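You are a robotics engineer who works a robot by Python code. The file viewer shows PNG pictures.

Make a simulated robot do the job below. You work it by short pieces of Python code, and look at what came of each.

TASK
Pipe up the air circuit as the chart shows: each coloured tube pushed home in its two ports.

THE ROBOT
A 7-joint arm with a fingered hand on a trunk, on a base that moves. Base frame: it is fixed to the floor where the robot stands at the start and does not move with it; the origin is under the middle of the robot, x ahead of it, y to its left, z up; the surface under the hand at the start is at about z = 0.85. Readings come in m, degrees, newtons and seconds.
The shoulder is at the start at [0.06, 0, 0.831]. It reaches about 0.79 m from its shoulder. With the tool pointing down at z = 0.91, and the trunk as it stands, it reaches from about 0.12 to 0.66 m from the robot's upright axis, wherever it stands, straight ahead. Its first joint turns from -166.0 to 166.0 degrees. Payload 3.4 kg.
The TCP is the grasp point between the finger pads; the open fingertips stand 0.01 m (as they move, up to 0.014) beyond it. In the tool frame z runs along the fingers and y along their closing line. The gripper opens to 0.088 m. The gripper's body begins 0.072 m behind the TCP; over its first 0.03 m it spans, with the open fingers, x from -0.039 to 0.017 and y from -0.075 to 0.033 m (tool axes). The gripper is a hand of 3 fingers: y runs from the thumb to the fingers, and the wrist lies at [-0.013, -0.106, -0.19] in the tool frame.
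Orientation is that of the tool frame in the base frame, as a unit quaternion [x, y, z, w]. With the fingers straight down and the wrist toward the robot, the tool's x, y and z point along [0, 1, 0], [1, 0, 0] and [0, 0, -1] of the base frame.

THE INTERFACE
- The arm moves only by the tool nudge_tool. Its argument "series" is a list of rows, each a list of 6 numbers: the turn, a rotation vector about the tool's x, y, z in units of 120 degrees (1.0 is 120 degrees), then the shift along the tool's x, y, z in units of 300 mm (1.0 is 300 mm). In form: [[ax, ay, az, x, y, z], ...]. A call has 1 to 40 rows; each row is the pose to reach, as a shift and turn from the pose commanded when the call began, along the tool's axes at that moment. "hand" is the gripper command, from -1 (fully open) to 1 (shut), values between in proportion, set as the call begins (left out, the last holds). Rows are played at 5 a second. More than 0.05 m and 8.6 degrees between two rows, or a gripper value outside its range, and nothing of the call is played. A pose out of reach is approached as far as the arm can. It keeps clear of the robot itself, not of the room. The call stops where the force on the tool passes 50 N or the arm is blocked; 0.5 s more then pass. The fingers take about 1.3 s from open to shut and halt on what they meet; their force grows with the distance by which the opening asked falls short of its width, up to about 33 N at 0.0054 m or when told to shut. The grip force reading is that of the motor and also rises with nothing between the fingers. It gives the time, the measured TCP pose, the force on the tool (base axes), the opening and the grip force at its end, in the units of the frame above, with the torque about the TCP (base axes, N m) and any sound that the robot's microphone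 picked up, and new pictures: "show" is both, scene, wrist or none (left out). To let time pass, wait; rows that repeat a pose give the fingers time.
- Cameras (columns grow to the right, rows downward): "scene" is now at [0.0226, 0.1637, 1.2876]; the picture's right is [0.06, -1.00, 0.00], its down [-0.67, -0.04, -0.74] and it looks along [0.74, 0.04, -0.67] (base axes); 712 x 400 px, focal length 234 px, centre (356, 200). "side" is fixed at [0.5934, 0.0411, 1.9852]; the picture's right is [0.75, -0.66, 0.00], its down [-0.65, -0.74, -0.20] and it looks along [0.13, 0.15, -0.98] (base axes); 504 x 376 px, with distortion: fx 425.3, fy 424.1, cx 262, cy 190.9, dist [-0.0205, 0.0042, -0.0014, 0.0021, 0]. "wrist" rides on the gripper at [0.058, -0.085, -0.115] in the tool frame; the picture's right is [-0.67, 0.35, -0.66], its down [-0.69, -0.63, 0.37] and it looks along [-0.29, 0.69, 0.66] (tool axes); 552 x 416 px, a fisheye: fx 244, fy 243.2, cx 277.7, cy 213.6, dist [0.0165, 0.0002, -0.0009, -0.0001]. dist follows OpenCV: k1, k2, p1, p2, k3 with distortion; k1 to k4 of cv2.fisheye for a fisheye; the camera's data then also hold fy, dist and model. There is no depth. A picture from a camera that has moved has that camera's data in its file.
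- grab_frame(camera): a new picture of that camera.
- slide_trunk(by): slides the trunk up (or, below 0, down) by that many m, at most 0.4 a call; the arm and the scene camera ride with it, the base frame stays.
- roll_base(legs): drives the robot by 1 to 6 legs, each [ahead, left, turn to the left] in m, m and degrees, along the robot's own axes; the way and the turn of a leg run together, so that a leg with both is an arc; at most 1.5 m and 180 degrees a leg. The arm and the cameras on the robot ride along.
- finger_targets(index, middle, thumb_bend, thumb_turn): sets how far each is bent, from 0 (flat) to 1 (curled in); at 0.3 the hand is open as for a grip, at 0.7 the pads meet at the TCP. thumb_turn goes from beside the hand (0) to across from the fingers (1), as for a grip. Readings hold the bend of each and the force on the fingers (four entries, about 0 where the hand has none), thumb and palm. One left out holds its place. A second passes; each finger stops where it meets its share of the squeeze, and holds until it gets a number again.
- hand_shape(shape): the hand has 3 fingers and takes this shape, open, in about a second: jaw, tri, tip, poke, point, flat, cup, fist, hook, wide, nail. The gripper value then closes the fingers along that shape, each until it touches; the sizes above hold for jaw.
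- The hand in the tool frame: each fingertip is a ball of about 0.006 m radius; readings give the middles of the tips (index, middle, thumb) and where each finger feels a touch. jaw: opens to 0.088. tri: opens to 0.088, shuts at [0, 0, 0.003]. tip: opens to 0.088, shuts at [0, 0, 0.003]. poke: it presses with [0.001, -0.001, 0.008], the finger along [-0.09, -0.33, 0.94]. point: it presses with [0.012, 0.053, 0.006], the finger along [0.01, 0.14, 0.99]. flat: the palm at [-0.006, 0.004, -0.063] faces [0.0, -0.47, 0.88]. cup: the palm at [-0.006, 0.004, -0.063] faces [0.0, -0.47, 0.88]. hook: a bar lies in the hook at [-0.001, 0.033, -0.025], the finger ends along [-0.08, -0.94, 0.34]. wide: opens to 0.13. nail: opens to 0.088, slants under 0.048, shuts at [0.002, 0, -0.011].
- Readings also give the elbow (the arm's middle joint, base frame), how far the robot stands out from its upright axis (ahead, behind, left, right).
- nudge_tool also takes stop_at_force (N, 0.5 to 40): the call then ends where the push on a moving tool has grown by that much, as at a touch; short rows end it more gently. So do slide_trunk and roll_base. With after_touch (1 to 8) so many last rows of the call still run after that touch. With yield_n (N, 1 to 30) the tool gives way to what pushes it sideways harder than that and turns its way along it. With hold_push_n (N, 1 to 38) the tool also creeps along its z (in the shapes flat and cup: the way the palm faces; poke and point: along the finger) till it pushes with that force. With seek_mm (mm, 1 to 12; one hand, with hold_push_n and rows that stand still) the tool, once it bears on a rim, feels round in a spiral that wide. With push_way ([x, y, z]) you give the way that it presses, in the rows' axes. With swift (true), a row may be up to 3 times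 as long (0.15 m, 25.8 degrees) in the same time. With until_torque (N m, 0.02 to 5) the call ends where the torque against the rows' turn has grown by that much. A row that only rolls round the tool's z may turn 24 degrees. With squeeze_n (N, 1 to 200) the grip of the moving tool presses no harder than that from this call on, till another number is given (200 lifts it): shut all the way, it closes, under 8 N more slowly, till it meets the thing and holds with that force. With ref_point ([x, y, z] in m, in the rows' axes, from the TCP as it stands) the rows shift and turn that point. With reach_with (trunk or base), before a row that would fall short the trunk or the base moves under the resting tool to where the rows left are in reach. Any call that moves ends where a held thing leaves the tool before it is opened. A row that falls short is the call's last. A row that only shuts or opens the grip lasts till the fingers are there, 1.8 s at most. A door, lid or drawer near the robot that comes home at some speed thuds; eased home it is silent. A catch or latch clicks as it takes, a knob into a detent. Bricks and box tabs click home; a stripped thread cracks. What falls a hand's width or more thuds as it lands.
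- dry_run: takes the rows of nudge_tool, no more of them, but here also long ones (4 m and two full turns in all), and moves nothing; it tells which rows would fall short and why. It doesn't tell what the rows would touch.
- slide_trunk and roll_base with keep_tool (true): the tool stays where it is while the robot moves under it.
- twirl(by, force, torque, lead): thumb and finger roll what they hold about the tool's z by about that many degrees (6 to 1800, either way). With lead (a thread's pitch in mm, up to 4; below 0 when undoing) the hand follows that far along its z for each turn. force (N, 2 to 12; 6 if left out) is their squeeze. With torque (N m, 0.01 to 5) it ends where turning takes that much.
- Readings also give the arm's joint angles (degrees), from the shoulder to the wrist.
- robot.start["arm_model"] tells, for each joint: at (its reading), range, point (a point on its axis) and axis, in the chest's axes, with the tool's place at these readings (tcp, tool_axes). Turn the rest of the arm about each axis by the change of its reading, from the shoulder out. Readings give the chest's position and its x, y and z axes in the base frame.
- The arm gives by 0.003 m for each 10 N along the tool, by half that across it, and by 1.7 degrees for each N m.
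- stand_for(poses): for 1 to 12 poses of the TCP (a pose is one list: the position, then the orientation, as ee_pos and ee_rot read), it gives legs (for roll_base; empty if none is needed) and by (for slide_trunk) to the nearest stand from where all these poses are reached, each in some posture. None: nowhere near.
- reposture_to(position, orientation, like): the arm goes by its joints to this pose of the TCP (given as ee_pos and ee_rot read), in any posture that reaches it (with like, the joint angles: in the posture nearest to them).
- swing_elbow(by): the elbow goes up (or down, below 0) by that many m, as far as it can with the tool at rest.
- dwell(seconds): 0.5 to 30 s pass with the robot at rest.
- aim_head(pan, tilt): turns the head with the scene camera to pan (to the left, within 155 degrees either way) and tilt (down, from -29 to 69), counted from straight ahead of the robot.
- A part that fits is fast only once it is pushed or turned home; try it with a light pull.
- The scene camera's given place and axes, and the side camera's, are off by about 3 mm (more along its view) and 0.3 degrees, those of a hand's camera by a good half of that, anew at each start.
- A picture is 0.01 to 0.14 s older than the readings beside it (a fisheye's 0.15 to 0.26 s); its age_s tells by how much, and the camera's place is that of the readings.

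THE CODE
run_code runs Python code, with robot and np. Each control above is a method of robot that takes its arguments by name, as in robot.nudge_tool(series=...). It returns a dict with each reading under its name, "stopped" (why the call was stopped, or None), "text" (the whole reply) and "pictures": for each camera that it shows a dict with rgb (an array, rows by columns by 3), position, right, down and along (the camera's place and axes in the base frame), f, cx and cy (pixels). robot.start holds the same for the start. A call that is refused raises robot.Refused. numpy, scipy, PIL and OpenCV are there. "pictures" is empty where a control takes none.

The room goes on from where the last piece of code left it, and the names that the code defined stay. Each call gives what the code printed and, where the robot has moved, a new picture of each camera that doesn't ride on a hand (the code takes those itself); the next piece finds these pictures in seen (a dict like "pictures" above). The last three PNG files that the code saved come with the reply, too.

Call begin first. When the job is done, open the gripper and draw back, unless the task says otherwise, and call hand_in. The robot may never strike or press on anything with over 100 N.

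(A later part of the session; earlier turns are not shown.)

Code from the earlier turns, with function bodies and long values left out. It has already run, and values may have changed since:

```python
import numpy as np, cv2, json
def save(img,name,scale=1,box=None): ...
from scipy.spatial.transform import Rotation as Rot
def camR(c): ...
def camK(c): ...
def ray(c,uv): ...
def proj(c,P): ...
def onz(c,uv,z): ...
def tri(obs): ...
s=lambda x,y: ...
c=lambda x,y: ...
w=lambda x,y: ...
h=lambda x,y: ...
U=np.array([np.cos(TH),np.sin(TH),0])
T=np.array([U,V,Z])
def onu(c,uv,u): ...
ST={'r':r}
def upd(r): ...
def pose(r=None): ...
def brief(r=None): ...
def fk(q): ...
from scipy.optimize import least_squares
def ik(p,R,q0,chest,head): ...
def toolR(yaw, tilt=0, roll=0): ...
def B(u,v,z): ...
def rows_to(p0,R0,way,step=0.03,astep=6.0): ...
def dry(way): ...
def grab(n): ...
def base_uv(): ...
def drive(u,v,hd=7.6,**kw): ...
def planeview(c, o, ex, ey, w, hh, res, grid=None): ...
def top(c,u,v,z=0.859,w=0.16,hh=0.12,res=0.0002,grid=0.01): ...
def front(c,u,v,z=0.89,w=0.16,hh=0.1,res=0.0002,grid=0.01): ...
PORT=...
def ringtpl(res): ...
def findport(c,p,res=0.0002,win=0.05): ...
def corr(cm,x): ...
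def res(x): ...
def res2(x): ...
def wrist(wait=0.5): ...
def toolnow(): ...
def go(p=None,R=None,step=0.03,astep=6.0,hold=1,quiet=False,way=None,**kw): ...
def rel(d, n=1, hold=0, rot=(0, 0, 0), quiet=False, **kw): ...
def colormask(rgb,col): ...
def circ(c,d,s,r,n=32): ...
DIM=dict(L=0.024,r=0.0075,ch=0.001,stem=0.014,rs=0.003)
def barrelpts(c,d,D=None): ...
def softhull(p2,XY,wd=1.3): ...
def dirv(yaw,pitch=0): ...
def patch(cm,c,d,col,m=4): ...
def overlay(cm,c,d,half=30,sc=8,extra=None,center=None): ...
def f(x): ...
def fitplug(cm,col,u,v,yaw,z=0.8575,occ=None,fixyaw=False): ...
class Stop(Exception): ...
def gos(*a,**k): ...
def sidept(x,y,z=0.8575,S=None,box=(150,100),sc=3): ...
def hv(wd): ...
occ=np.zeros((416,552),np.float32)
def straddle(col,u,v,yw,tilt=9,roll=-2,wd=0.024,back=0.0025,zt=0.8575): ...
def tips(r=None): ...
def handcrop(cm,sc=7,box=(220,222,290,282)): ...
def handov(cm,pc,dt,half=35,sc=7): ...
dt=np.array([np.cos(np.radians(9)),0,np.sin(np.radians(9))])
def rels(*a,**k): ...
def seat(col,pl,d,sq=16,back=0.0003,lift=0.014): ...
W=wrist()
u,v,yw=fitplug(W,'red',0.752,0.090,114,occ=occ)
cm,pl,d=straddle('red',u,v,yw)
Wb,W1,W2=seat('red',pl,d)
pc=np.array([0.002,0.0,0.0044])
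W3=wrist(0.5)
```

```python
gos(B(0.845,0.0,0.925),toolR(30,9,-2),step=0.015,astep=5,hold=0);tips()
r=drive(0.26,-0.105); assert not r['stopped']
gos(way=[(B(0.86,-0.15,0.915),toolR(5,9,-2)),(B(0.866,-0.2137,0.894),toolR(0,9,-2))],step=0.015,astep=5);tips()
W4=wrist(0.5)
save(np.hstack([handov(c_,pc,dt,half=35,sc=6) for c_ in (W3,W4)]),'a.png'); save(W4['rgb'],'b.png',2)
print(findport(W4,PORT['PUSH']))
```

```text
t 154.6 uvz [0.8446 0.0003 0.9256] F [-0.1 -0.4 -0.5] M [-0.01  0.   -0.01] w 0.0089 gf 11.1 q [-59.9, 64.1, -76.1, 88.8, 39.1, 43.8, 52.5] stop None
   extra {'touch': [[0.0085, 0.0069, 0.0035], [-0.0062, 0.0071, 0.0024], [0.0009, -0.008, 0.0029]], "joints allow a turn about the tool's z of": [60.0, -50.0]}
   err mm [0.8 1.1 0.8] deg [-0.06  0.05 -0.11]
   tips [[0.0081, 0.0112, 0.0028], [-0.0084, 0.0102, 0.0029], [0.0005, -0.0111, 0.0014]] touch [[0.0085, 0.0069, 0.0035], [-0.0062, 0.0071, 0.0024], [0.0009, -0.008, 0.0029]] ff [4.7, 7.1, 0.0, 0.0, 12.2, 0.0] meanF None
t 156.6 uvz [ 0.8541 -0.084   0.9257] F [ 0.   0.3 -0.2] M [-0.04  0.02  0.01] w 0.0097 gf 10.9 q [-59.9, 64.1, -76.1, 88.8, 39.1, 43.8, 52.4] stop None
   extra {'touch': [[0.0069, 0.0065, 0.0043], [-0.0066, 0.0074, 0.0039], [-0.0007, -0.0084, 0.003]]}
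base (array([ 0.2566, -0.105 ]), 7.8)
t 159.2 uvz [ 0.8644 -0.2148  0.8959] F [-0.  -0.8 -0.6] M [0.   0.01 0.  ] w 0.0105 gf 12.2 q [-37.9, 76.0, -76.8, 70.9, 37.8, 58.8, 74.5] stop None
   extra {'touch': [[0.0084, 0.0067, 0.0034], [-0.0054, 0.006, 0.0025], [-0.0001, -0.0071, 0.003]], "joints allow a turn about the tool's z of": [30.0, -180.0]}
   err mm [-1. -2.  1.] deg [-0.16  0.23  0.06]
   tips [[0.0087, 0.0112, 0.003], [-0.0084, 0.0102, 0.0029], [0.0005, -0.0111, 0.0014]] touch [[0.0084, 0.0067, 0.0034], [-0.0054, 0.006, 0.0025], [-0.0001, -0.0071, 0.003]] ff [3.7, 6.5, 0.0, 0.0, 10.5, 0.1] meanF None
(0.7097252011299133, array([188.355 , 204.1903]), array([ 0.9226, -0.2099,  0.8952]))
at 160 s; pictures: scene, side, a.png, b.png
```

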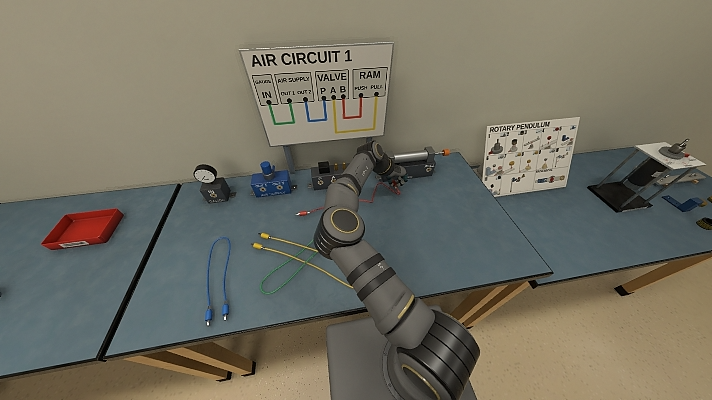

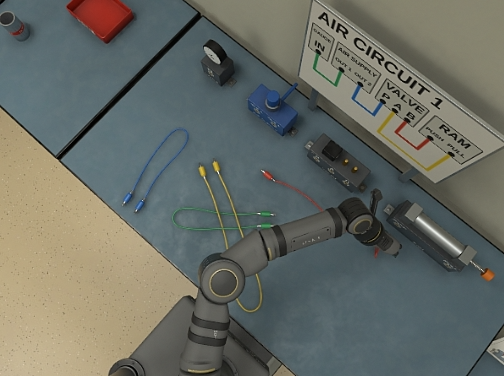

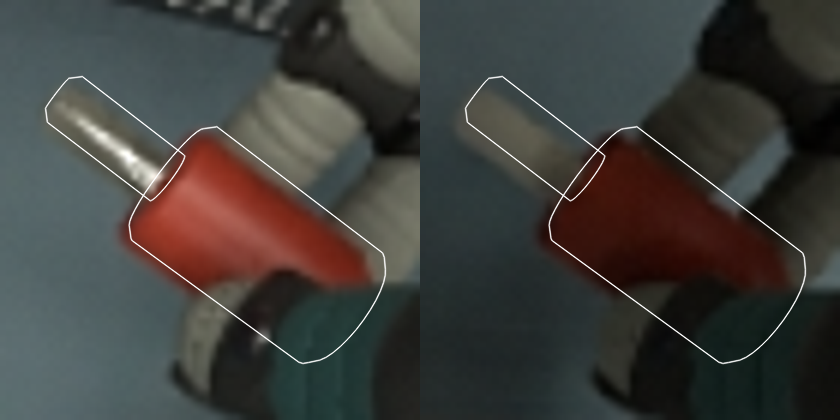

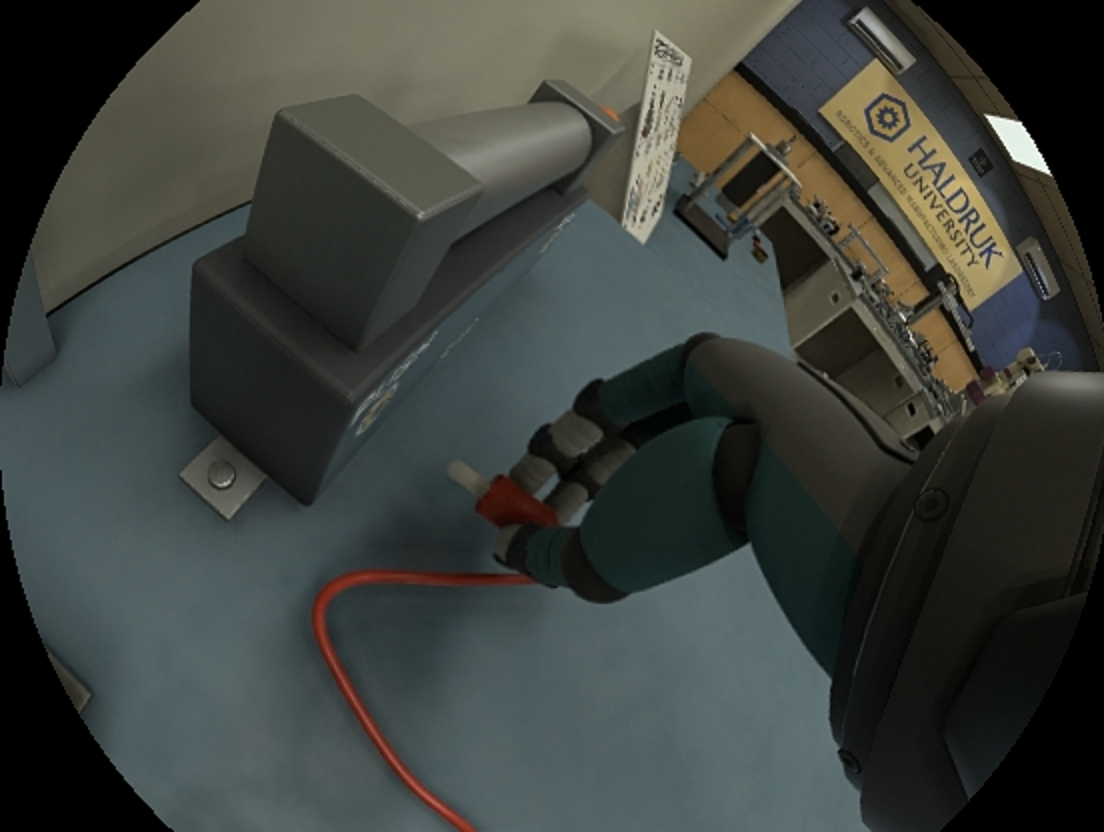

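```python
def handdir(a,b):
    a,b=np.radians([a,b]); return np.array([np.cos(b)*np.cos(a),np.cos(b)*np.sin(a),np.sin(b)])
def stempts(c,d):
    L=DIM['L']/2; return np.vstack([circ(c,d,L,DIM['rs']),circ(c,d,L+DIM['stem']-0.0015,DIM['rs']),circ(c,d,L+DIM['stem'],DIM['rs']-0.0015)])
occH=np.zeros((416,552),np.float32)
cv2.fillPoly(occH,[np.array([[244,264],[250,258],[262,257],[268,250],[268,235],[300,235],[300,300],[244,300]])],1)
def fithand(cm,col,x0,prior=None):
    # x: centre (mm, tool), yaw, pitch (deg, toward +y, +z)
    p,R=cm['tool']; x=np.array(x0,float); prior=np.array(x0 if prior is None else prior,float)
    f32=cv2.GaussianBlur(cm['rgb'].astype(np.float32),(0,0),0.4); r,g,b=f32[...,0],f32[...,1],f32[...,2]
    warm=(r-b)/(r+g+b+10)
    bg=np.median(warm[222:228,214:224]); st=np.clip((warm-bg)/(0.03-bg+1e-6)*1.0,0,1)
    cmk=colormask(cm['rgb'],col)
    for it in range(3):
        c=p+R@x[:3]/1000; d=R@handdir(*x[3:])
        XY,m=patch(cm,c,d,col,m=5); ii=(XY[:,1].astype(int),XY[:,0].astype(int)); wt=1-occH[ii]
        Y,X=np.mgrid[215:262,215:256]; XS=np.c_[X.ravel(),Y.ravel()].astype(float)
        sdS=softhull(proj(cm,stempts(c,d)),XS)[1]; sdB=softhull(proj(cm,barrelpts(c,d)),XS)[1]
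        k=(sdS<4)&(sdB>2.5); XS=XS[k]; ms=st[XS[:,1].astype(int),XS[:,0].astype(int)]
        def f(y):
            c=p+R@y[:3]/1000; d=R@handdir(*y[3:]); wd=3 if it==0 else 1.5
            return np.r_[(softhull(proj(cm,barrelpts(c,d)),XY,wd)[0]-m)*wt,(softhull(proj(cm,stempts(c,d)),XS,wd)[0]-ms),(y-prior)*np.array([0.1,2,1.5,0.3,0.3])]
        x=least_squares(f,x,loss='soft_l1',f_scale=1.0).x
    return x
HP=[2,0,4.4,0,9]
for cm_ in (W1,W2,W3,W4): print(fithand(cm_,'red',HP))
xh=fithand(W4,'red',HP)
def hov(cm,x,**k): return handov(cm,x[:3]/1000,handdir(*x[3:]),**k)
save(np.hstack([hov(c_,fithand(c_,'red',HP),sc=6) for c_ in (W2,W3,W4)]),'a.png')
save(front(W4,*PORT['PUSH'],w=0.08,hh=0.06,res=0.000125),'b.png')
print(findport(W3,PORT['P']),findport(W3,PORT['O2']))
```

```text
[ 2.086  -0.2142  4.5472  2.037   8.9948]
[ 1.7488 -0.2761  4.6929  1.3732  9.2325]
[ 1.9598 -0.7164  4.916   1.4105 11.4087]
[ 2.3202 -0.8196  4.9061 -0.5961 11.4418]
(0.9273878931999207, array([233.7422, 188.7896]), array([0.9226, 0.0554, 0.8896])) (0.9389368891716003, array([ 67.0644, 140.3717]), array([0.9226, 0.2058, 0.8888]))
at 160 s; pictures: a.png, b.png
```

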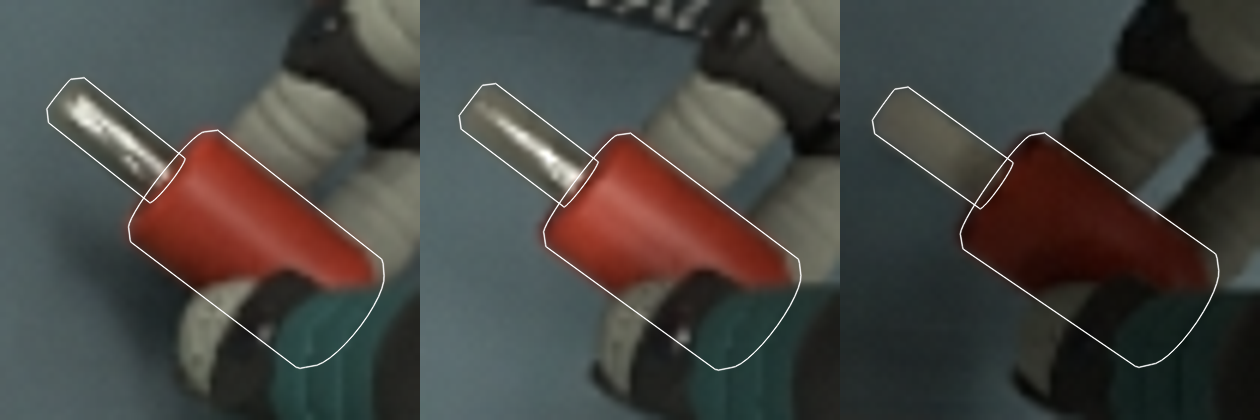

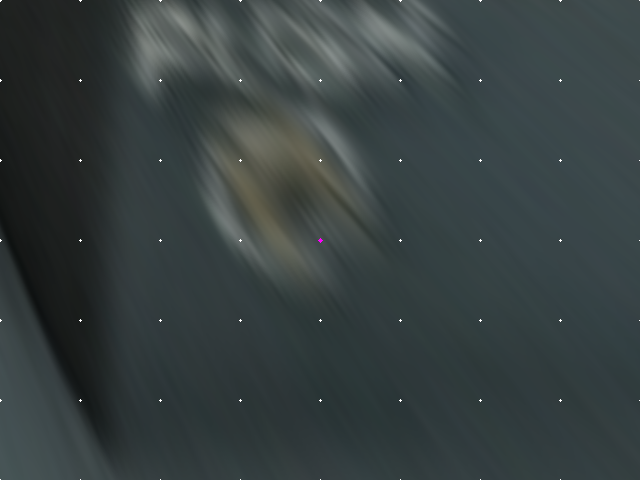

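```python
TIP=DIM['L']/2+DIM['stem']
def plugpose(xh,tool=None):
    p,R=tool or toolnow(); d=R@handdir(*xh[3:]); return p+R@xh[:3]/1000+d*TIP,d
def aimpose(xh,port,gap,roll=-2):
    dt_=handdir(*xh[3:]); R0=toolR(0,xh[4],roll); d=R0@dt_
    ax=np.cross(d,U); R=Rot.from_rotvec(ax*np.arcsin(np.linalg.norm(ax))/max(np.linalg.norm(ax),1e-9)).as_matrix()@R0
    return B(*port)-U*gap-R@(xh[:3]/1000+dt_*TIP),R
def report(xh,port,tool=None):
    t,d=plugpose(xh,tool); e=(T@t-np.array(port))*1000; d=T@d
    print('   tip-port mm',np.round(e,2),'yaw,pitch',np.round(np.degrees([np.arctan2(d[1],d[0]),np.arcsin(d[2])]),1)); return e
port=PORT['PUSH']
p,R=aimpose(xh,port,0.012)
gos(p,R,step=0.008); e1=report(xh,port)
rels([0.007,-e1[1]*0.0007,-e1[2]*0.0007],n=2,hold=1); e=report(xh,port)
W5=wrist(0.5); xh=fithand(W5,'red',xh,HP); print(xh); e=report(xh,port)
ring=lambda port,r: circ(B(*port),U,0,r)
def portov(cm,xh,port,half=45,sc=8):
    p,R=cm['tool']; return overlay(cm,p+R@xh[:3]/1000,R@handdir(*xh[3:]),half=half,sc=sc,center=p+R@np.array([0.02,0,0.005]),extra=[(ring(port,0.0035),(0,255,255)),(ring(port,0.0105),(0,255,255))])
save(portov(W5,xh,port),'a.png')
```

```text
t 163.1 uvz [ 0.8812 -0.213   0.8912] F [-0.3  0.   0.3] M [-0.01  0.    0.  ] w 0.0103 gf 11.2 q [-36.1, 77.2, -76.5, 67.6, 38.7, 58.1, 77.7] stop None
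   extra {'touch': [[0.0078, 0.0066, 0.0045], [-0.0062, 0.0068, 0.0034], [-0.0007, -0.0078, 0.0032]], "joints allow a turn about the tool's z of": [30.0, -170.0]}
   err mm [ 0.5  0.8 -2.4] deg [ 0.08 -0.26 -0.08]
   tip-port mm [-11.47   0.73  -2.26] yaw,pitch [-0.1  0.3]
t 164.1 uvz [ 0.8891 -0.216   0.8934] F [-0.  -0.3 -0.3] M [0.   0.02 0.01] w 0.0103 gf 11.3 q [-34.1, 77.7, -76.5, 63.8, 38.4, 59.5, 78.6] stop None
   extra {'touch': [[0.0067, 0.0071, 0.004], [-0.0063, 0.0065, 0.0034], [0.0006, -0.0081, 0.0035]], "joints allow a turn about the tool's z of": [20.0, -170.0]}
   tip-port mm [-2.61 -0.54  0.42] yaw,pitch [0.  0.2]
[ 1.1251 -0.3341  5.8884 -1.2897 11.2649]
   tip-port mm [-3.9  -0.78 -0.81] yaw,pitch [0.7 0.4]
at 165 s; pictures: scene, side, a.png
```

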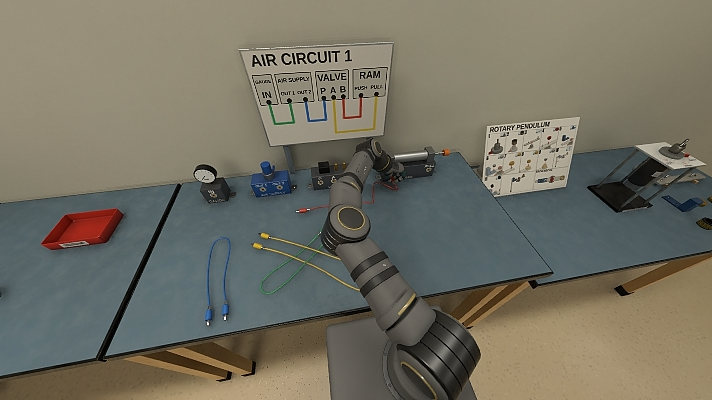

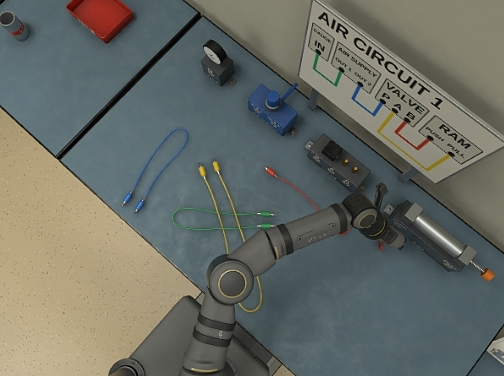

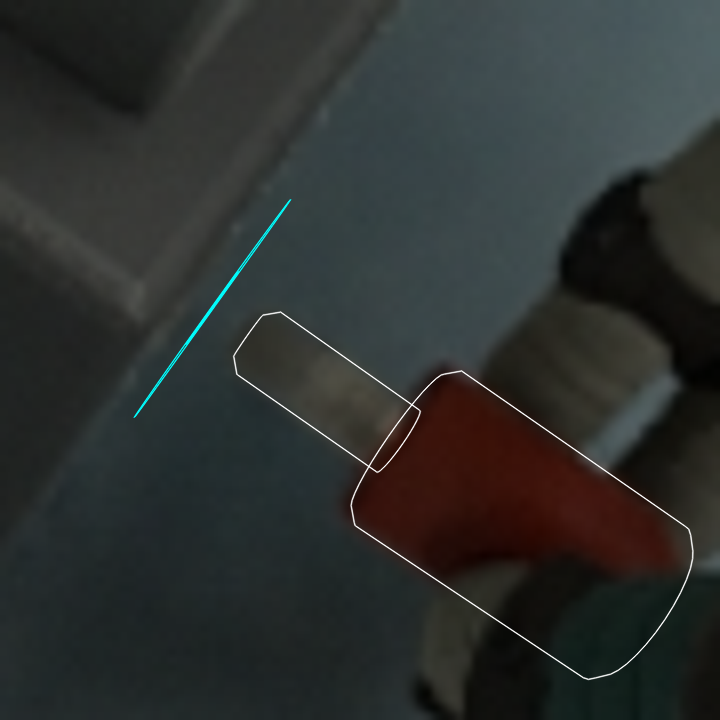

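```python
xh=np.array([2.3,-0.7,5.1,-0.6,11.4])
rels([0,0.0005,0],n=1,quiet=True)
r=rel([0.018,0,0],n=12,stop_at_force=4); tips(); report(xh,port)
W6=wrist(0.5); tips()
save(portov(W6,xh,port),'a.png')
```

```text
t 168.9 uvz [ 0.8984 -0.2146  0.8933] F [-1.8 -2.1  1.1] M [-0.    0.04 -0.02] w 0.0106 gf 15.8 q [-31.3, 78.7, -76.2, 58.5, 38.0, 61.5, 80.2] stop stopped in row 10: the force on the tool changed by as much as was asked; the commanded pose now lies on the row's line, as far along as the tool got
   extra {'touch': [[0.0056, 0.0072, 0.0023], [-0.0058, 0.0065, 0.0032], [-0.0007, -0.0072, 0.0013]], "joints allow a turn about the tool's z of": [20.0, -160.0], 'stopped in row 10': "the force on the tool changed by as much as was asked; the commanded pose now lies on the row's line, as far along as the tool got"}
   tips [[0.0057, 0.01, 0.002], [-0.0063, 0.0102, 0.003], [-0.0005, -0.0104, 0.0011]] touch [[0.0056, 0.0072, 0.0023], [-0.0058, 0.0065, 0.0032], [-0.0007, -0.0072, 0.0013]] ff [6.7, 9.2, 0.0, 0.0, 14.8, 0.0] meanF None
   tip-port mm [ 7.02 -0.13 -0.35] yaw,pitch [-0.   0.2]
   tips [[0.0057, 0.01, 0.002], [-0.0063, 0.0102, 0.003], [-0.0005, -0.0104, 0.0011]] touch [[0.0063, 0.0065, 0.0034], [-0.0057, 0.0063, 0.0029], [-0.0016, -0.008, 0.0027]] ff [6.4, 8.6, 0.0, 0.0, 14.4, 0.1] meanF [-1.97, -1.32, -0.16]
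at 169 s; pictures: scene, side, a.png
```

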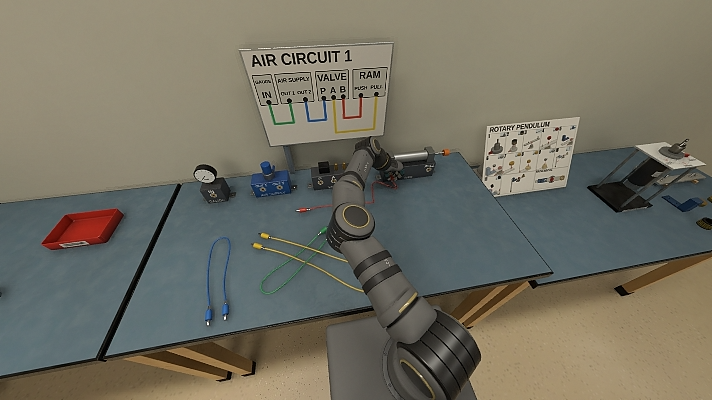

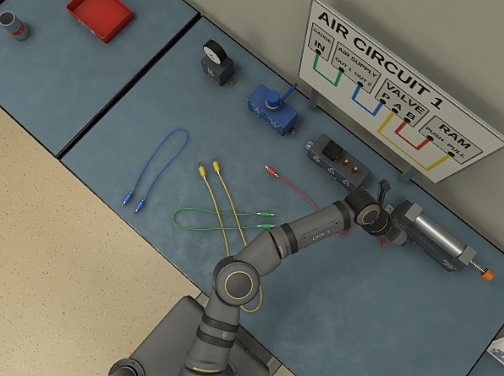

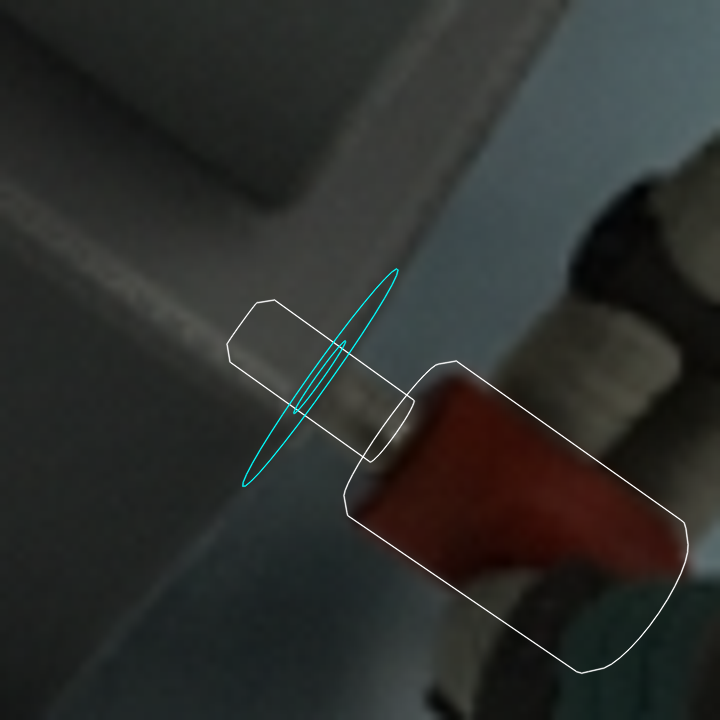

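```python
def mf(): return np.round(T@np.array(ST['r'].get('mean force',ST['r']['contact_force'])),1)
def extra(r): return {k:v for k,v in r.items() if k not in robot.start and k not in('touch','mean force',"joints allow a turn about the tool's z of")}
rels([0,-0.0002,0],n=1,quiet=True)
for i in range(4):
    r=rel([0.002,0,0],n=2,hold=2,stop_at_force=12,quiet=True); print(mf(),r['grip_force'],extra(r)); report(xh,port); tips()
    if r['stopped']: break
W6=wrist(0.5)
save(portov(W6,xh,port),'a.png')
```

```text
[-4.5 -0.2  0.2] 15.9 {}
   tip-port mm [ 7.48  0.06 -0.05] yaw,pitch [-0.1  0.1]
   tips [[0.007, 0.0104, 0.0021], [-0.0078, 0.0105, 0.0027], [-0.0005, -0.0104, 0.0011]] touch [[0.0064, 0.0075, 0.0032], [-0.0077, 0.0079, 0.0034], [-0.0007, -0.0076, 0.0034]] ff [6.5, 8.8, 0.1, 0.1, 15.0, 0.1] meanF [-4.42, -0.8, 0.24]
[-3.8  0.1  0. ] 16.0 {}
   tip-port mm [ 9.94 -0.25  1.14] yaw,pitch [-0.1  0.2]
   tips [[0.007, 0.0104, 0.0021], [-0.0078, 0.0105, 0.0027], [-0.0005, -0.0104, 0.0011]] touch [[0.0073, 0.006, 0.0029], [-0.0069, 0.0079, 0.0024], [-0.0015, -0.0075, 0.0027]] ff [5.7, 8.8, 0.0, 0.0, 15.1, 0.0] meanF [-3.82, -0.42, 0.04]
[-7.2 -0.   0.5] 15.9 {}
   tip-port mm [10.46 -0.37  1.16] yaw,pitch [-0.1  0.2]
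   tips [[0.007, 0.0104, 0.0021], [-0.0078, 0.0105, 0.0027], [-0.0005, -0.0104, 0.0011]] touch [[0.0074, 0.006, 0.0035], [-0.0083, 0.0072, 0.0021], [-0.0011, -0.0081, 0.0029]] ff [5.9, 8.8, 0.0, 0.1, 15.2, 0.0] meanF [-7.15, -0.96, 0.46]
[-8.4  0.  -0.3] 15.7 {}
   tip-port mm [11.59  0.53  1.2 ] yaw,pitch [-0.1  0.2]
   tips [[0.007, 0.0104, 0.0021], [-0.0078, 0.0105, 0.0027], [-0.0005, -0.0104, 0.0011]] touch [[0.0066, 0.0064, 0.0036], [-0.0082, 0.0068, 0.0033], [-0.0012, -0.0078, 0.0035]] ff [5.7, 9.2, 0.0, 0.1, 15.5, 0.0] meanF [-8.36, -1.09, -0.32]
at 174 s; pictures: scene, side, a.png
```

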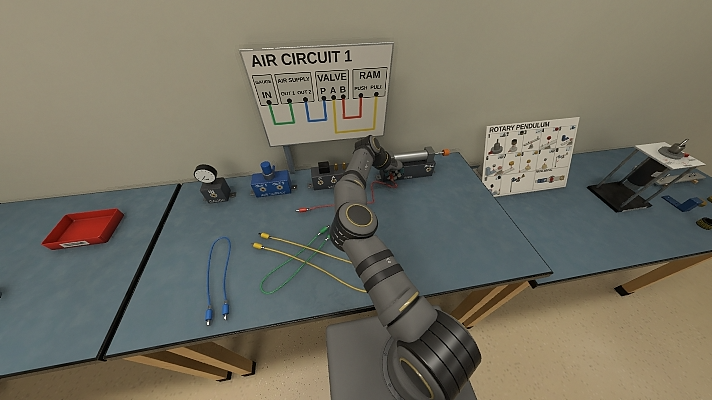

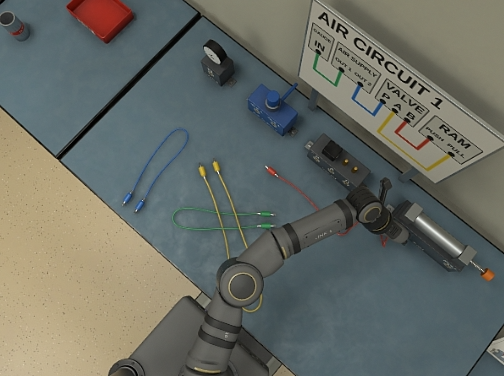

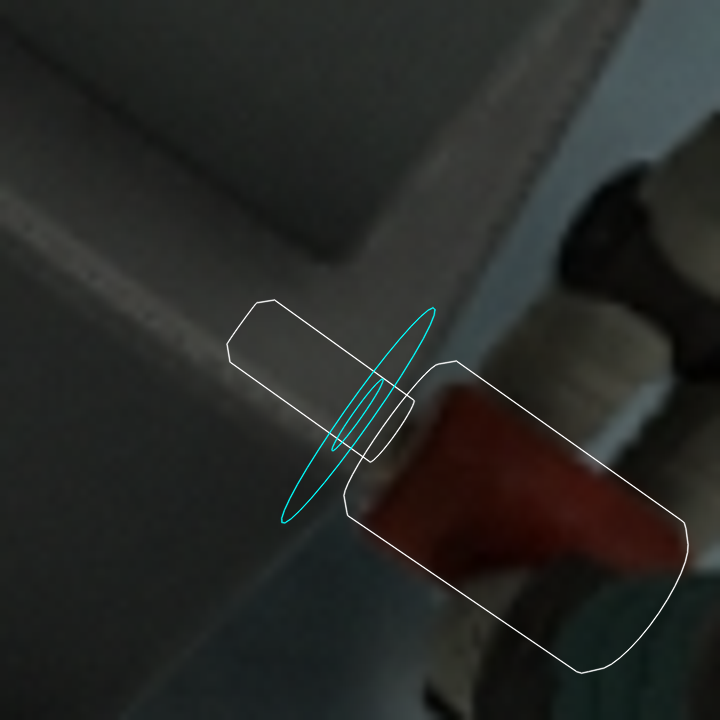

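```python
ims=[]
for i in range(4):
    r=rel([0.002,0,0],n=2,hold=2,stop_at_force=12,quiet=True); print(mf(),r['grip_force'],extra(r)); report(xh,port); tips()
    ims.append(portov(wrist(0),xh,port,half=35,sc=6))
    if r['stopped'] or mf()[0]<-22 or extra(r): break
save(np.hstack(ims),'a.png')
```

```text
[-11.4   0.7  -0.3] 15.8 {}
   tip-port mm [13.71  0.16  0.6 ] yaw,pitch [-0.2  0. ]
   tips [[0.007, 0.0104, 0.0021], [-0.0078, 0.0105, 0.0027], [-0.0005, -0.0104, 0.0011]] touch [[0.0069, 0.0067, 0.0027], [-0.0079, 0.0068, 0.0025], [-0.0014, -0.0078, 0.0031]] ff [5.3, 9.1, 0.0, 0.1, 15.6, 0.0] meanF [-11.41, -0.82, -0.28]
[-11.3   0.5   0.6] 16.5 {'heard': 'snap'}
   tip-port mm [16.73 -0.86  1.79] yaw,pitch [-0.1  0.1]
   tips [[0.005, 0.0103, 0.0026], [-0.0078, 0.0105, 0.0027], [-0.0008, -0.0131, 0.002]] touch [[0.0059, 0.0058, 0.0046], [-0.0077, 0.0076, 0.0029], [-0.0013, -0.0082, 0.0031]] ff [6.5, 8.4, 0.0, 0.1, 15.0, 0.1] meanF [-11.31, -1.0, 0.6]
at 176 s; pictures: scene, side, a.png
```

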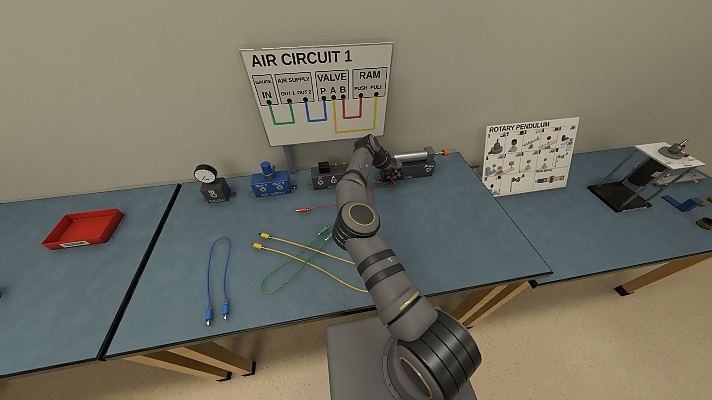

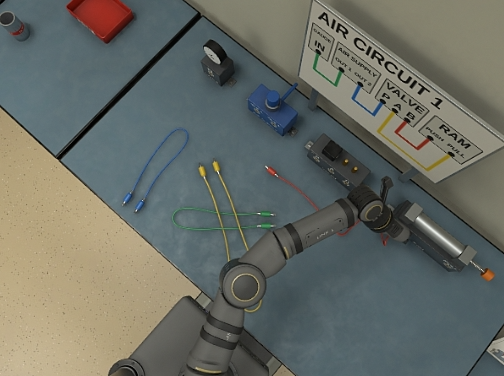

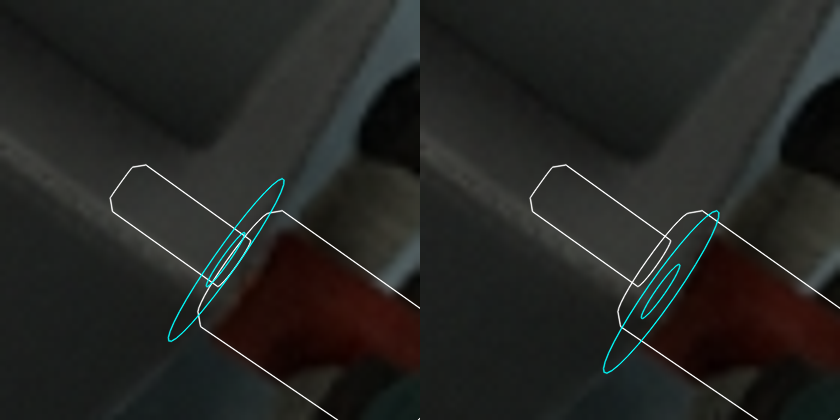

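```python
r=rel([0.0015,0,0],n=2,hold=2,stop_at_force=8,quiet=True); print(mf(),extra(r)); report(xh,port); tips()
for i in range(6):
    r=rel([-0.0015,0,0],n=1,hold=2,quiet=True); print(mf(),extra(r)); report(xh,port)
    if mf()[0]>2.5: break
tips()
save(portov(wrist(0),xh,port),'a.png')
```

```text
[-9.9  0.8  0.5] {}
   tip-port mm [17.13 -0.14  0.91] yaw,pitch [-0.1  0.1]
   tips [[0.005, 0.0103, 0.0026], [-0.0078, 0.0105, 0.0027], [-0.0008, -0.0131, 0.002]] touch [[0.0065, 0.006, 0.0041], [-0.0084, 0.0074, 0.0024], [-0.001, -0.0079, 0.0034]] ff [6.7, 8.4, 0.0, 0.0, 15.3, 0.1] meanF [-9.89, -0.49, 0.54]
[-7.3  0.4  0.1] {}
   tip-port mm [17.   -0.03  1.09] yaw,pitch [-0.1  0.3]
[-4.9  1.4  0.6] {}
   tip-port mm [16.75 -0.06  1.08] yaw,pitch [-0.   0.3]
[-2.8  1.1  0.5] {}
   tip-port mm [15.82  0.21  1.71] yaw,pitch [0.2 0.3]
[-0.3  2.   0.8] {}
   tip-port mm [15.13  0.4   1.17] yaw,pitch [0.2 0.4]
[1.5 1.2 0.8] {}
   tip-port mm [14.21  0.39  1.29] yaw,pitch [0.1 0.3]
[4.2 1.6 0.8] {}
   tip-port mm [13.83  0.61  0.82] yaw,pitch [0.1 0.3]
   tips [[0.0076, 0.0104, 0.0029], [-0.0099, 0.0085, 0.0031], [0.0022, -0.011, 0.0019]] touch [[0.0068, 0.0072, 0.0045], [-0.0071, 0.0058, 0.0029], [0.0023, -0.0071, 0.0028]] ff [6.9, 6.0, 0.0, 0.1, 15.0, 0.0] meanF [3.91, 2.1, 0.79]
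at 182 s; pictures: scene, side, a.png
```

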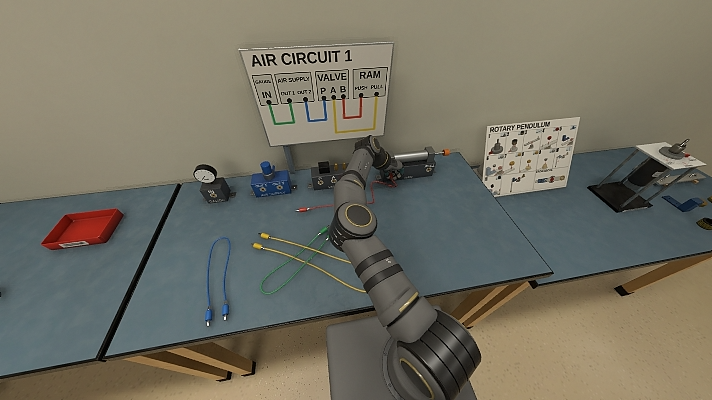

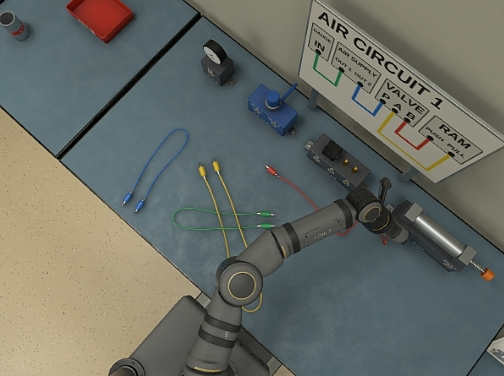

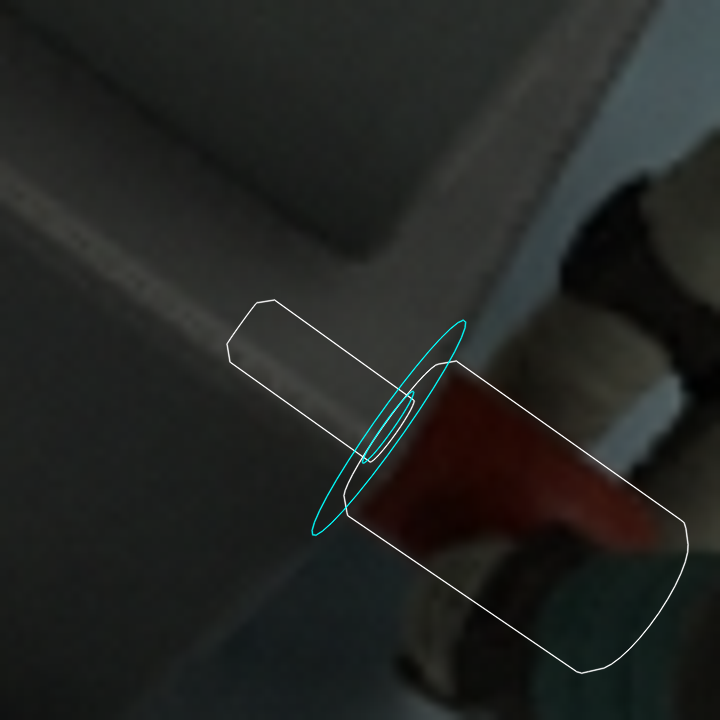

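```python
def release():
    rels([0,0,0],hold=5,hand=hv(0.03),quiet=True); print(mf(),extra(ST['r']))
    r=rel([-0.008,0,0.035],n=5,quiet=True,stop_at_force=5); print(r['stopped'],extra(r))
rel([0.002,0,0],n=1,hold=1,quiet=True); print(mf())
release()
gos(B(0.83,-0.2,0.96),toolR(10,20,-2))
W=wrist(); save(W['rgb'],'a.png',2)
save(top(W,0.90,-0.2137,0.8892,w=0.08,hh=0.08,res=0.000125),'b.png')
save(grab('side')['rgb'],'c.png',3,(150,100,450,330))
```

```text
[-0.5  0.1  1.5]
[-0.2 -0.1  0.4] {}
None {}
t 187.8 uvz [ 0.8312 -0.1999  0.9595] F [-0.1  0.   0.6] M [ 0.02 -0.03 -0.02] w 0.0271 gf 0.0 q [-55.4, 59.6, -81.2, 98.9, 40.0, 38.2, 60.4] stop None
   extra {"joints allow a turn about the tool's z of": [110.0, -40.0]}
   err mm [ 1.4  0.7 -1. ] deg [ 0.1  -0.05 -0.21]
at 188 s; pictures: scene, side, a.png, b.png, c.png
```

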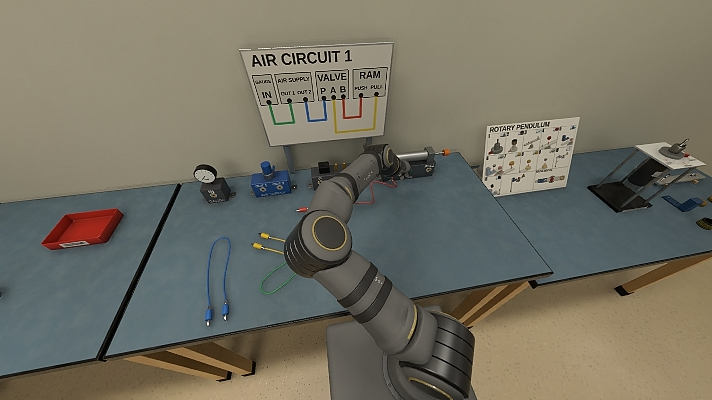

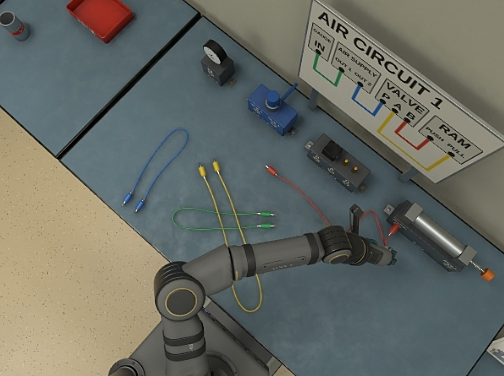

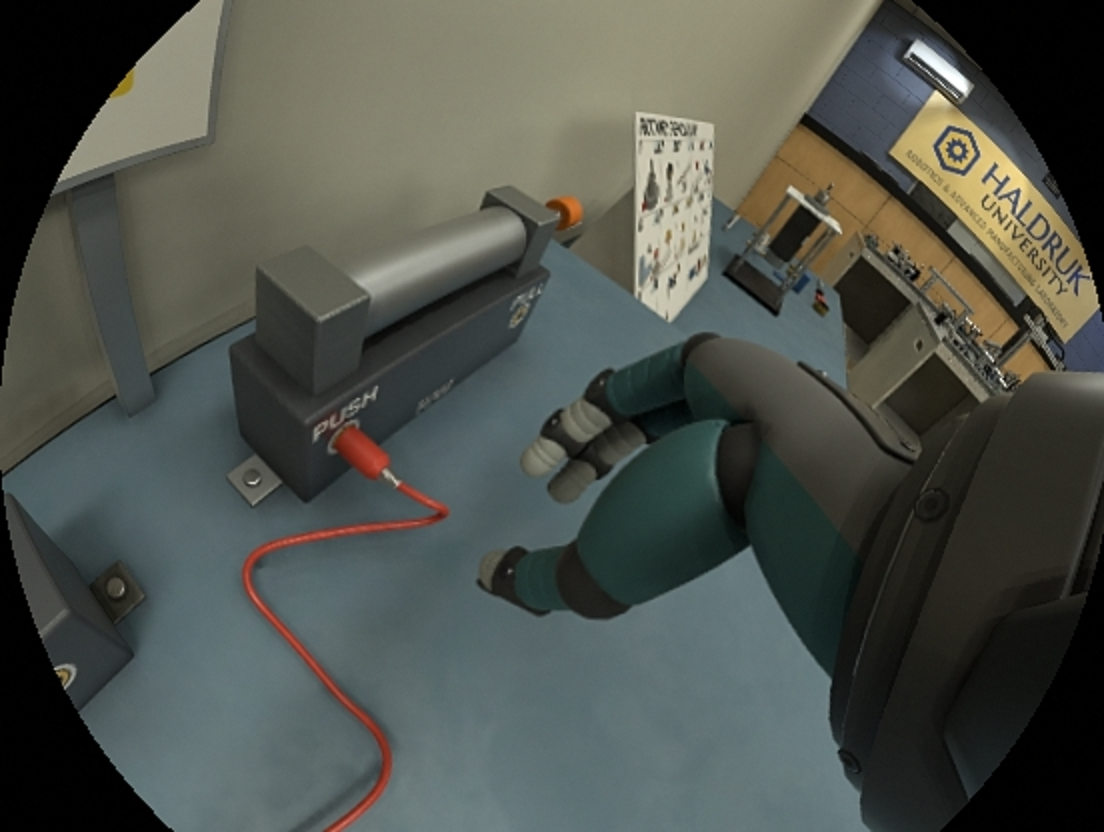

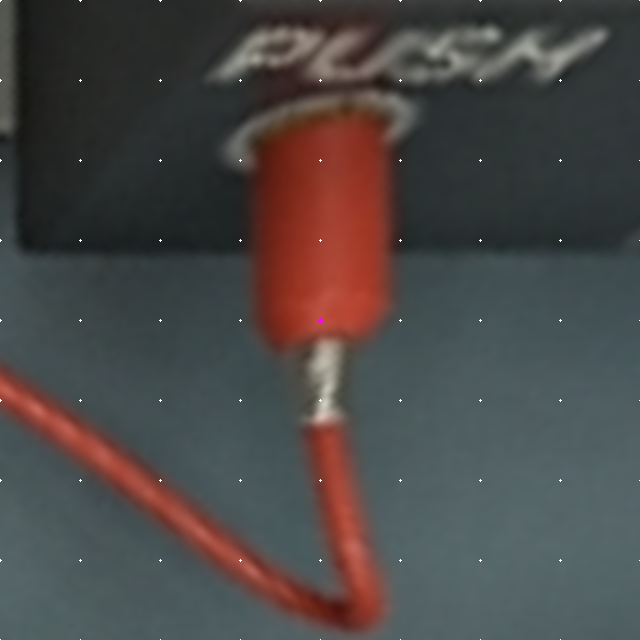

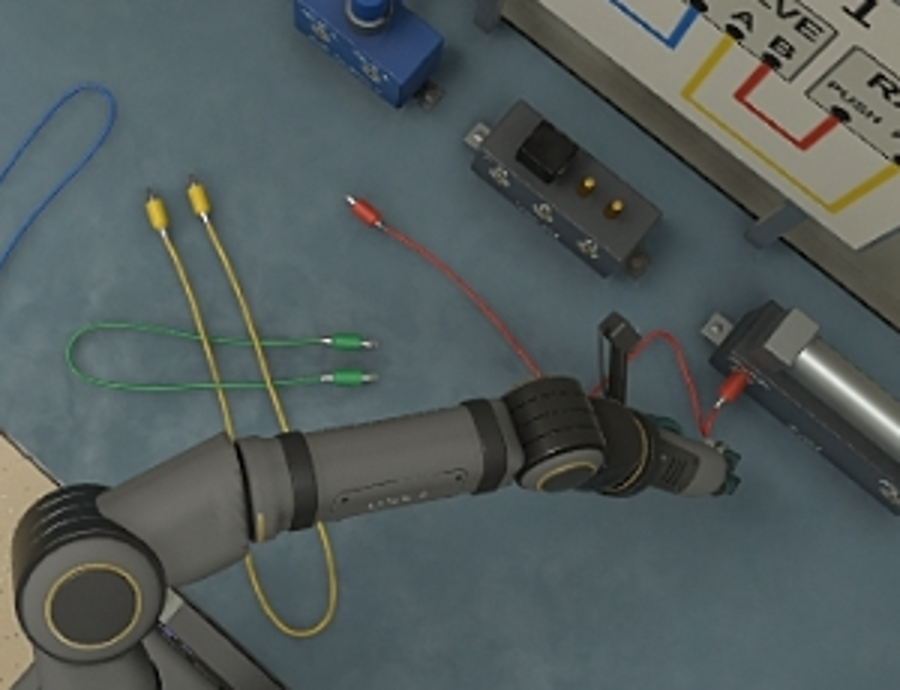

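```python
Sn=grab('side')
def sideplug(c,tip,rear,**k):
    a,b=sidept(*tip,**k),sidept(*rear,**k); p=sidept(*c,**k); return p[0]-0.001,p[1]-0.005,np.degrees(np.arctan2(*(a-b)[1::-1]))
u,v,yw=sideplug((364,212),(347,198),(384,228)); print(u,v,yw)
r=drive(0.26,0.06); assert not r['stopped']
def hover(col,u,v,yw,tilt=9,zs=0.95,direct=False):
    R=toolR(yw,tilt,-2); off=-0.012*dirv(yw)+0.012*dirv(yw+90)
    if not direct: gos(B(u,v,zs)+off,R,hand=hv(0.03),quiet=True)
    gos(B(u,v,0.90)+off,R,step=0.02)
    W=wrist(); o=fitplug(W,col,u,v,yw,occ=occ); print('hover fit',o)
    return W,o
W,pl=hover('red',u,v,yw)
save(W['rgb'],'a.png',2); save(overlay(W,B(pl[0],pl[1],0.8575),dirv(pl[2]),half=50,sc=6),'b.png')
```

```text
0.8289327969698307 0.1308375700321857 91.0191999155475
t 190.0 uvz [ 0.8341 -0.0388  0.9593] F [-0.7 -0.2  0.2] M [-0.01 -0.03  0.01] w 0.0271 gf 0.0 q [-55.3, 59.7, -81.2, 98.7, 39.9, 38.5, 60.5] stop None
base (array([0.2624, 0.0542]), 7.3)
t 194.7 uvz [0.8164 0.1187 0.8998] F [-0.4  0.2 -0.2] M [-0.05 -0.01 -0.02] w 0.0271 gf 0.0 q [-9.5, 24.1, -7.4, 110.3, 53.6, 10.5, -44.4] stop None
   extra {"joints allow a turn about the tool's z of": [0.0, -130.0]}
   err mm [-0.6  0.3  0.1] deg [-0.07  0.39 -0.22]
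hover fit (np.float64(0.82816122428786), np.float64(0.12800617613952522), np.float64(90.32894740527992))
at 195 s; pictures: scene, side, a.png, b.png
```

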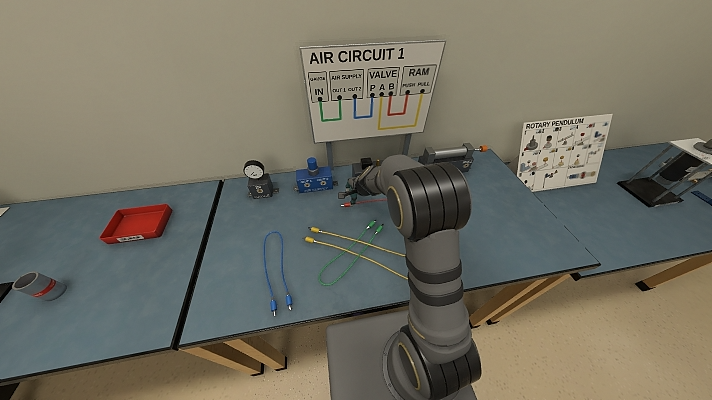

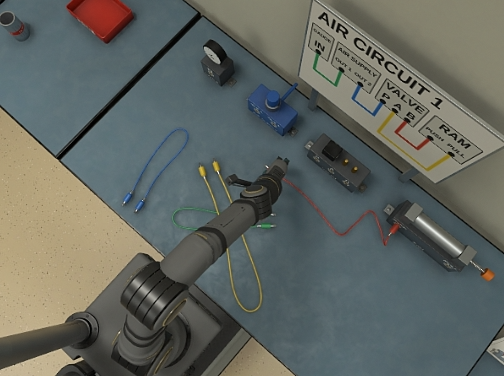

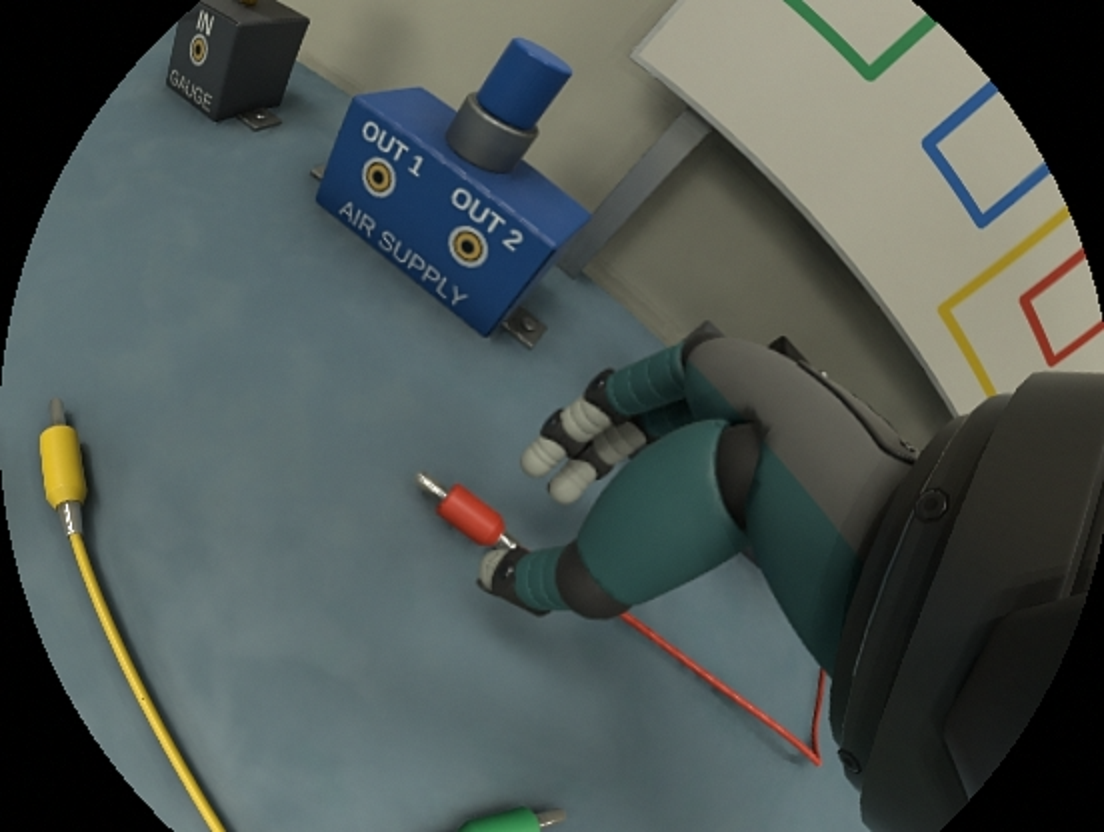

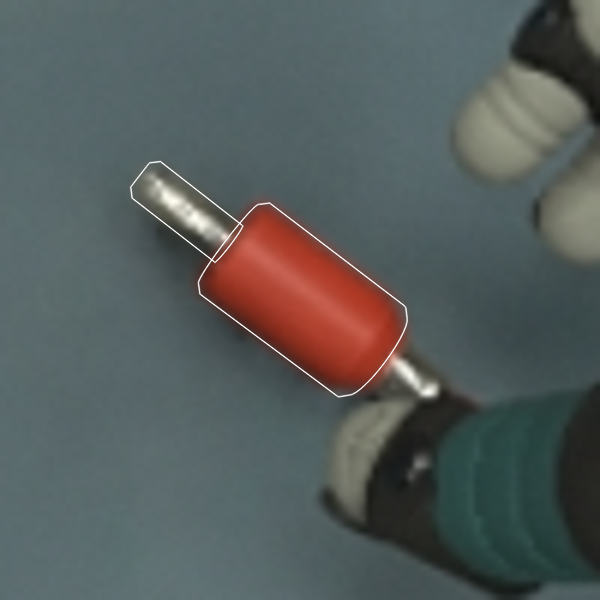

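```python
for k in ('IN','O1','O2'): print(k,findport(W,PORT[k]))
cm,pl,d=straddle('red',*pl,tilt=8,back=0.0028)
Wb,W1,W2=seat('red',pl,d)
HP=[2,0,4.4,0,8]
xs=[fithand(c_,'red',HP) for c_ in (W1,W2)];print(xs)
save(np.hstack([hov(c_,x_,sc=6) for c_,x_ in zip((W1,W2),xs)]),'a.png')
```

```text
IN (0.8871015906333923, array([98.7311, 24.4507]), array([0.9226, 0.4354, 0.888 ]))
O1 (0.937499463558197, array([188.7895,  88.1912]), array([0.9226, 0.2652, 0.889 ]))
O2 (0.9436959624290466, array([233.3222, 122.8842]), array([0.9226, 0.2054, 0.8892]))
plug 0.829 0.1277 90.6 shift [ 0.1142 -0.5297  0.    ] z 0.8687263287128744
fz 2.42
   tips [[0.0065, 0.0184, 0.0027], [-0.0079, 0.0172, 0.0036], [-0.0004, -0.0203, 0.002]] touch None ff [0.1, 0.0, 0.0, 0.1, 0.0, 0.0] meanF [-0.22, 0.28, 0.44]
z 0.8605320040292753 in tool [ 0.0029 -0.0011  0.0034] yaw 90.37371028902933
t 204.9 uvz [0.829  0.1254 0.8615] F [ 0.  -0.7 -0.6] M [-0.03 -0.01  0.01] w 0.0108 gf 16.4 q [-1.9, 31.5, 3.0, 107.4, 56.5, 3.0, -49.7] stop None
   extra {'mean force': [0.06, -0.09, 0.18], 'touch': [[0.0076, 0.0069, 0.0033], [-0.006, 0.0076, 0.003], [0.0, -0.0074, 0.0019]], "joints allow a turn about the tool's z of": [0.0, -120.0]}
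   tips [[0.0073, 0.0104, 0.0028], [-0.0079, 0.0103, 0.0033], [0.0001, -0.0112, 0.0021]] touch [[0.0076, 0.0069, 0.0033], [-0.006, 0.0076, 0.003], [0.0, -0.0074, 0.0019]] ff [6.7, 5.9, 0.0, 0.0, 13.6, 0.0] meanF [0.06, -0.09, 0.18]
   tips [[0.0073, 0.0104, 0.0028], [-0.0079, 0.0103, 0.0033], [0.0001, -0.0112, 0.0021]] touch [[0.0069, 0.0065, 0.0037], [-0.0062, 0.0076, 0.003], [0.0002, -0.0078, 0.002]] ff [6.7, 6.0, 0.0, 0.0, 13.6, 0.0] meanF [-0.21, 0.08, -0.43]
[array([ 3.3215, -0.8935,  4.7477, -1.6079, 11.6417]), array([ 3.3207, -0.9174,  4.7908, -0.6973, 12.5545])]
at 207 s; pictures: scene, side, a.png
```

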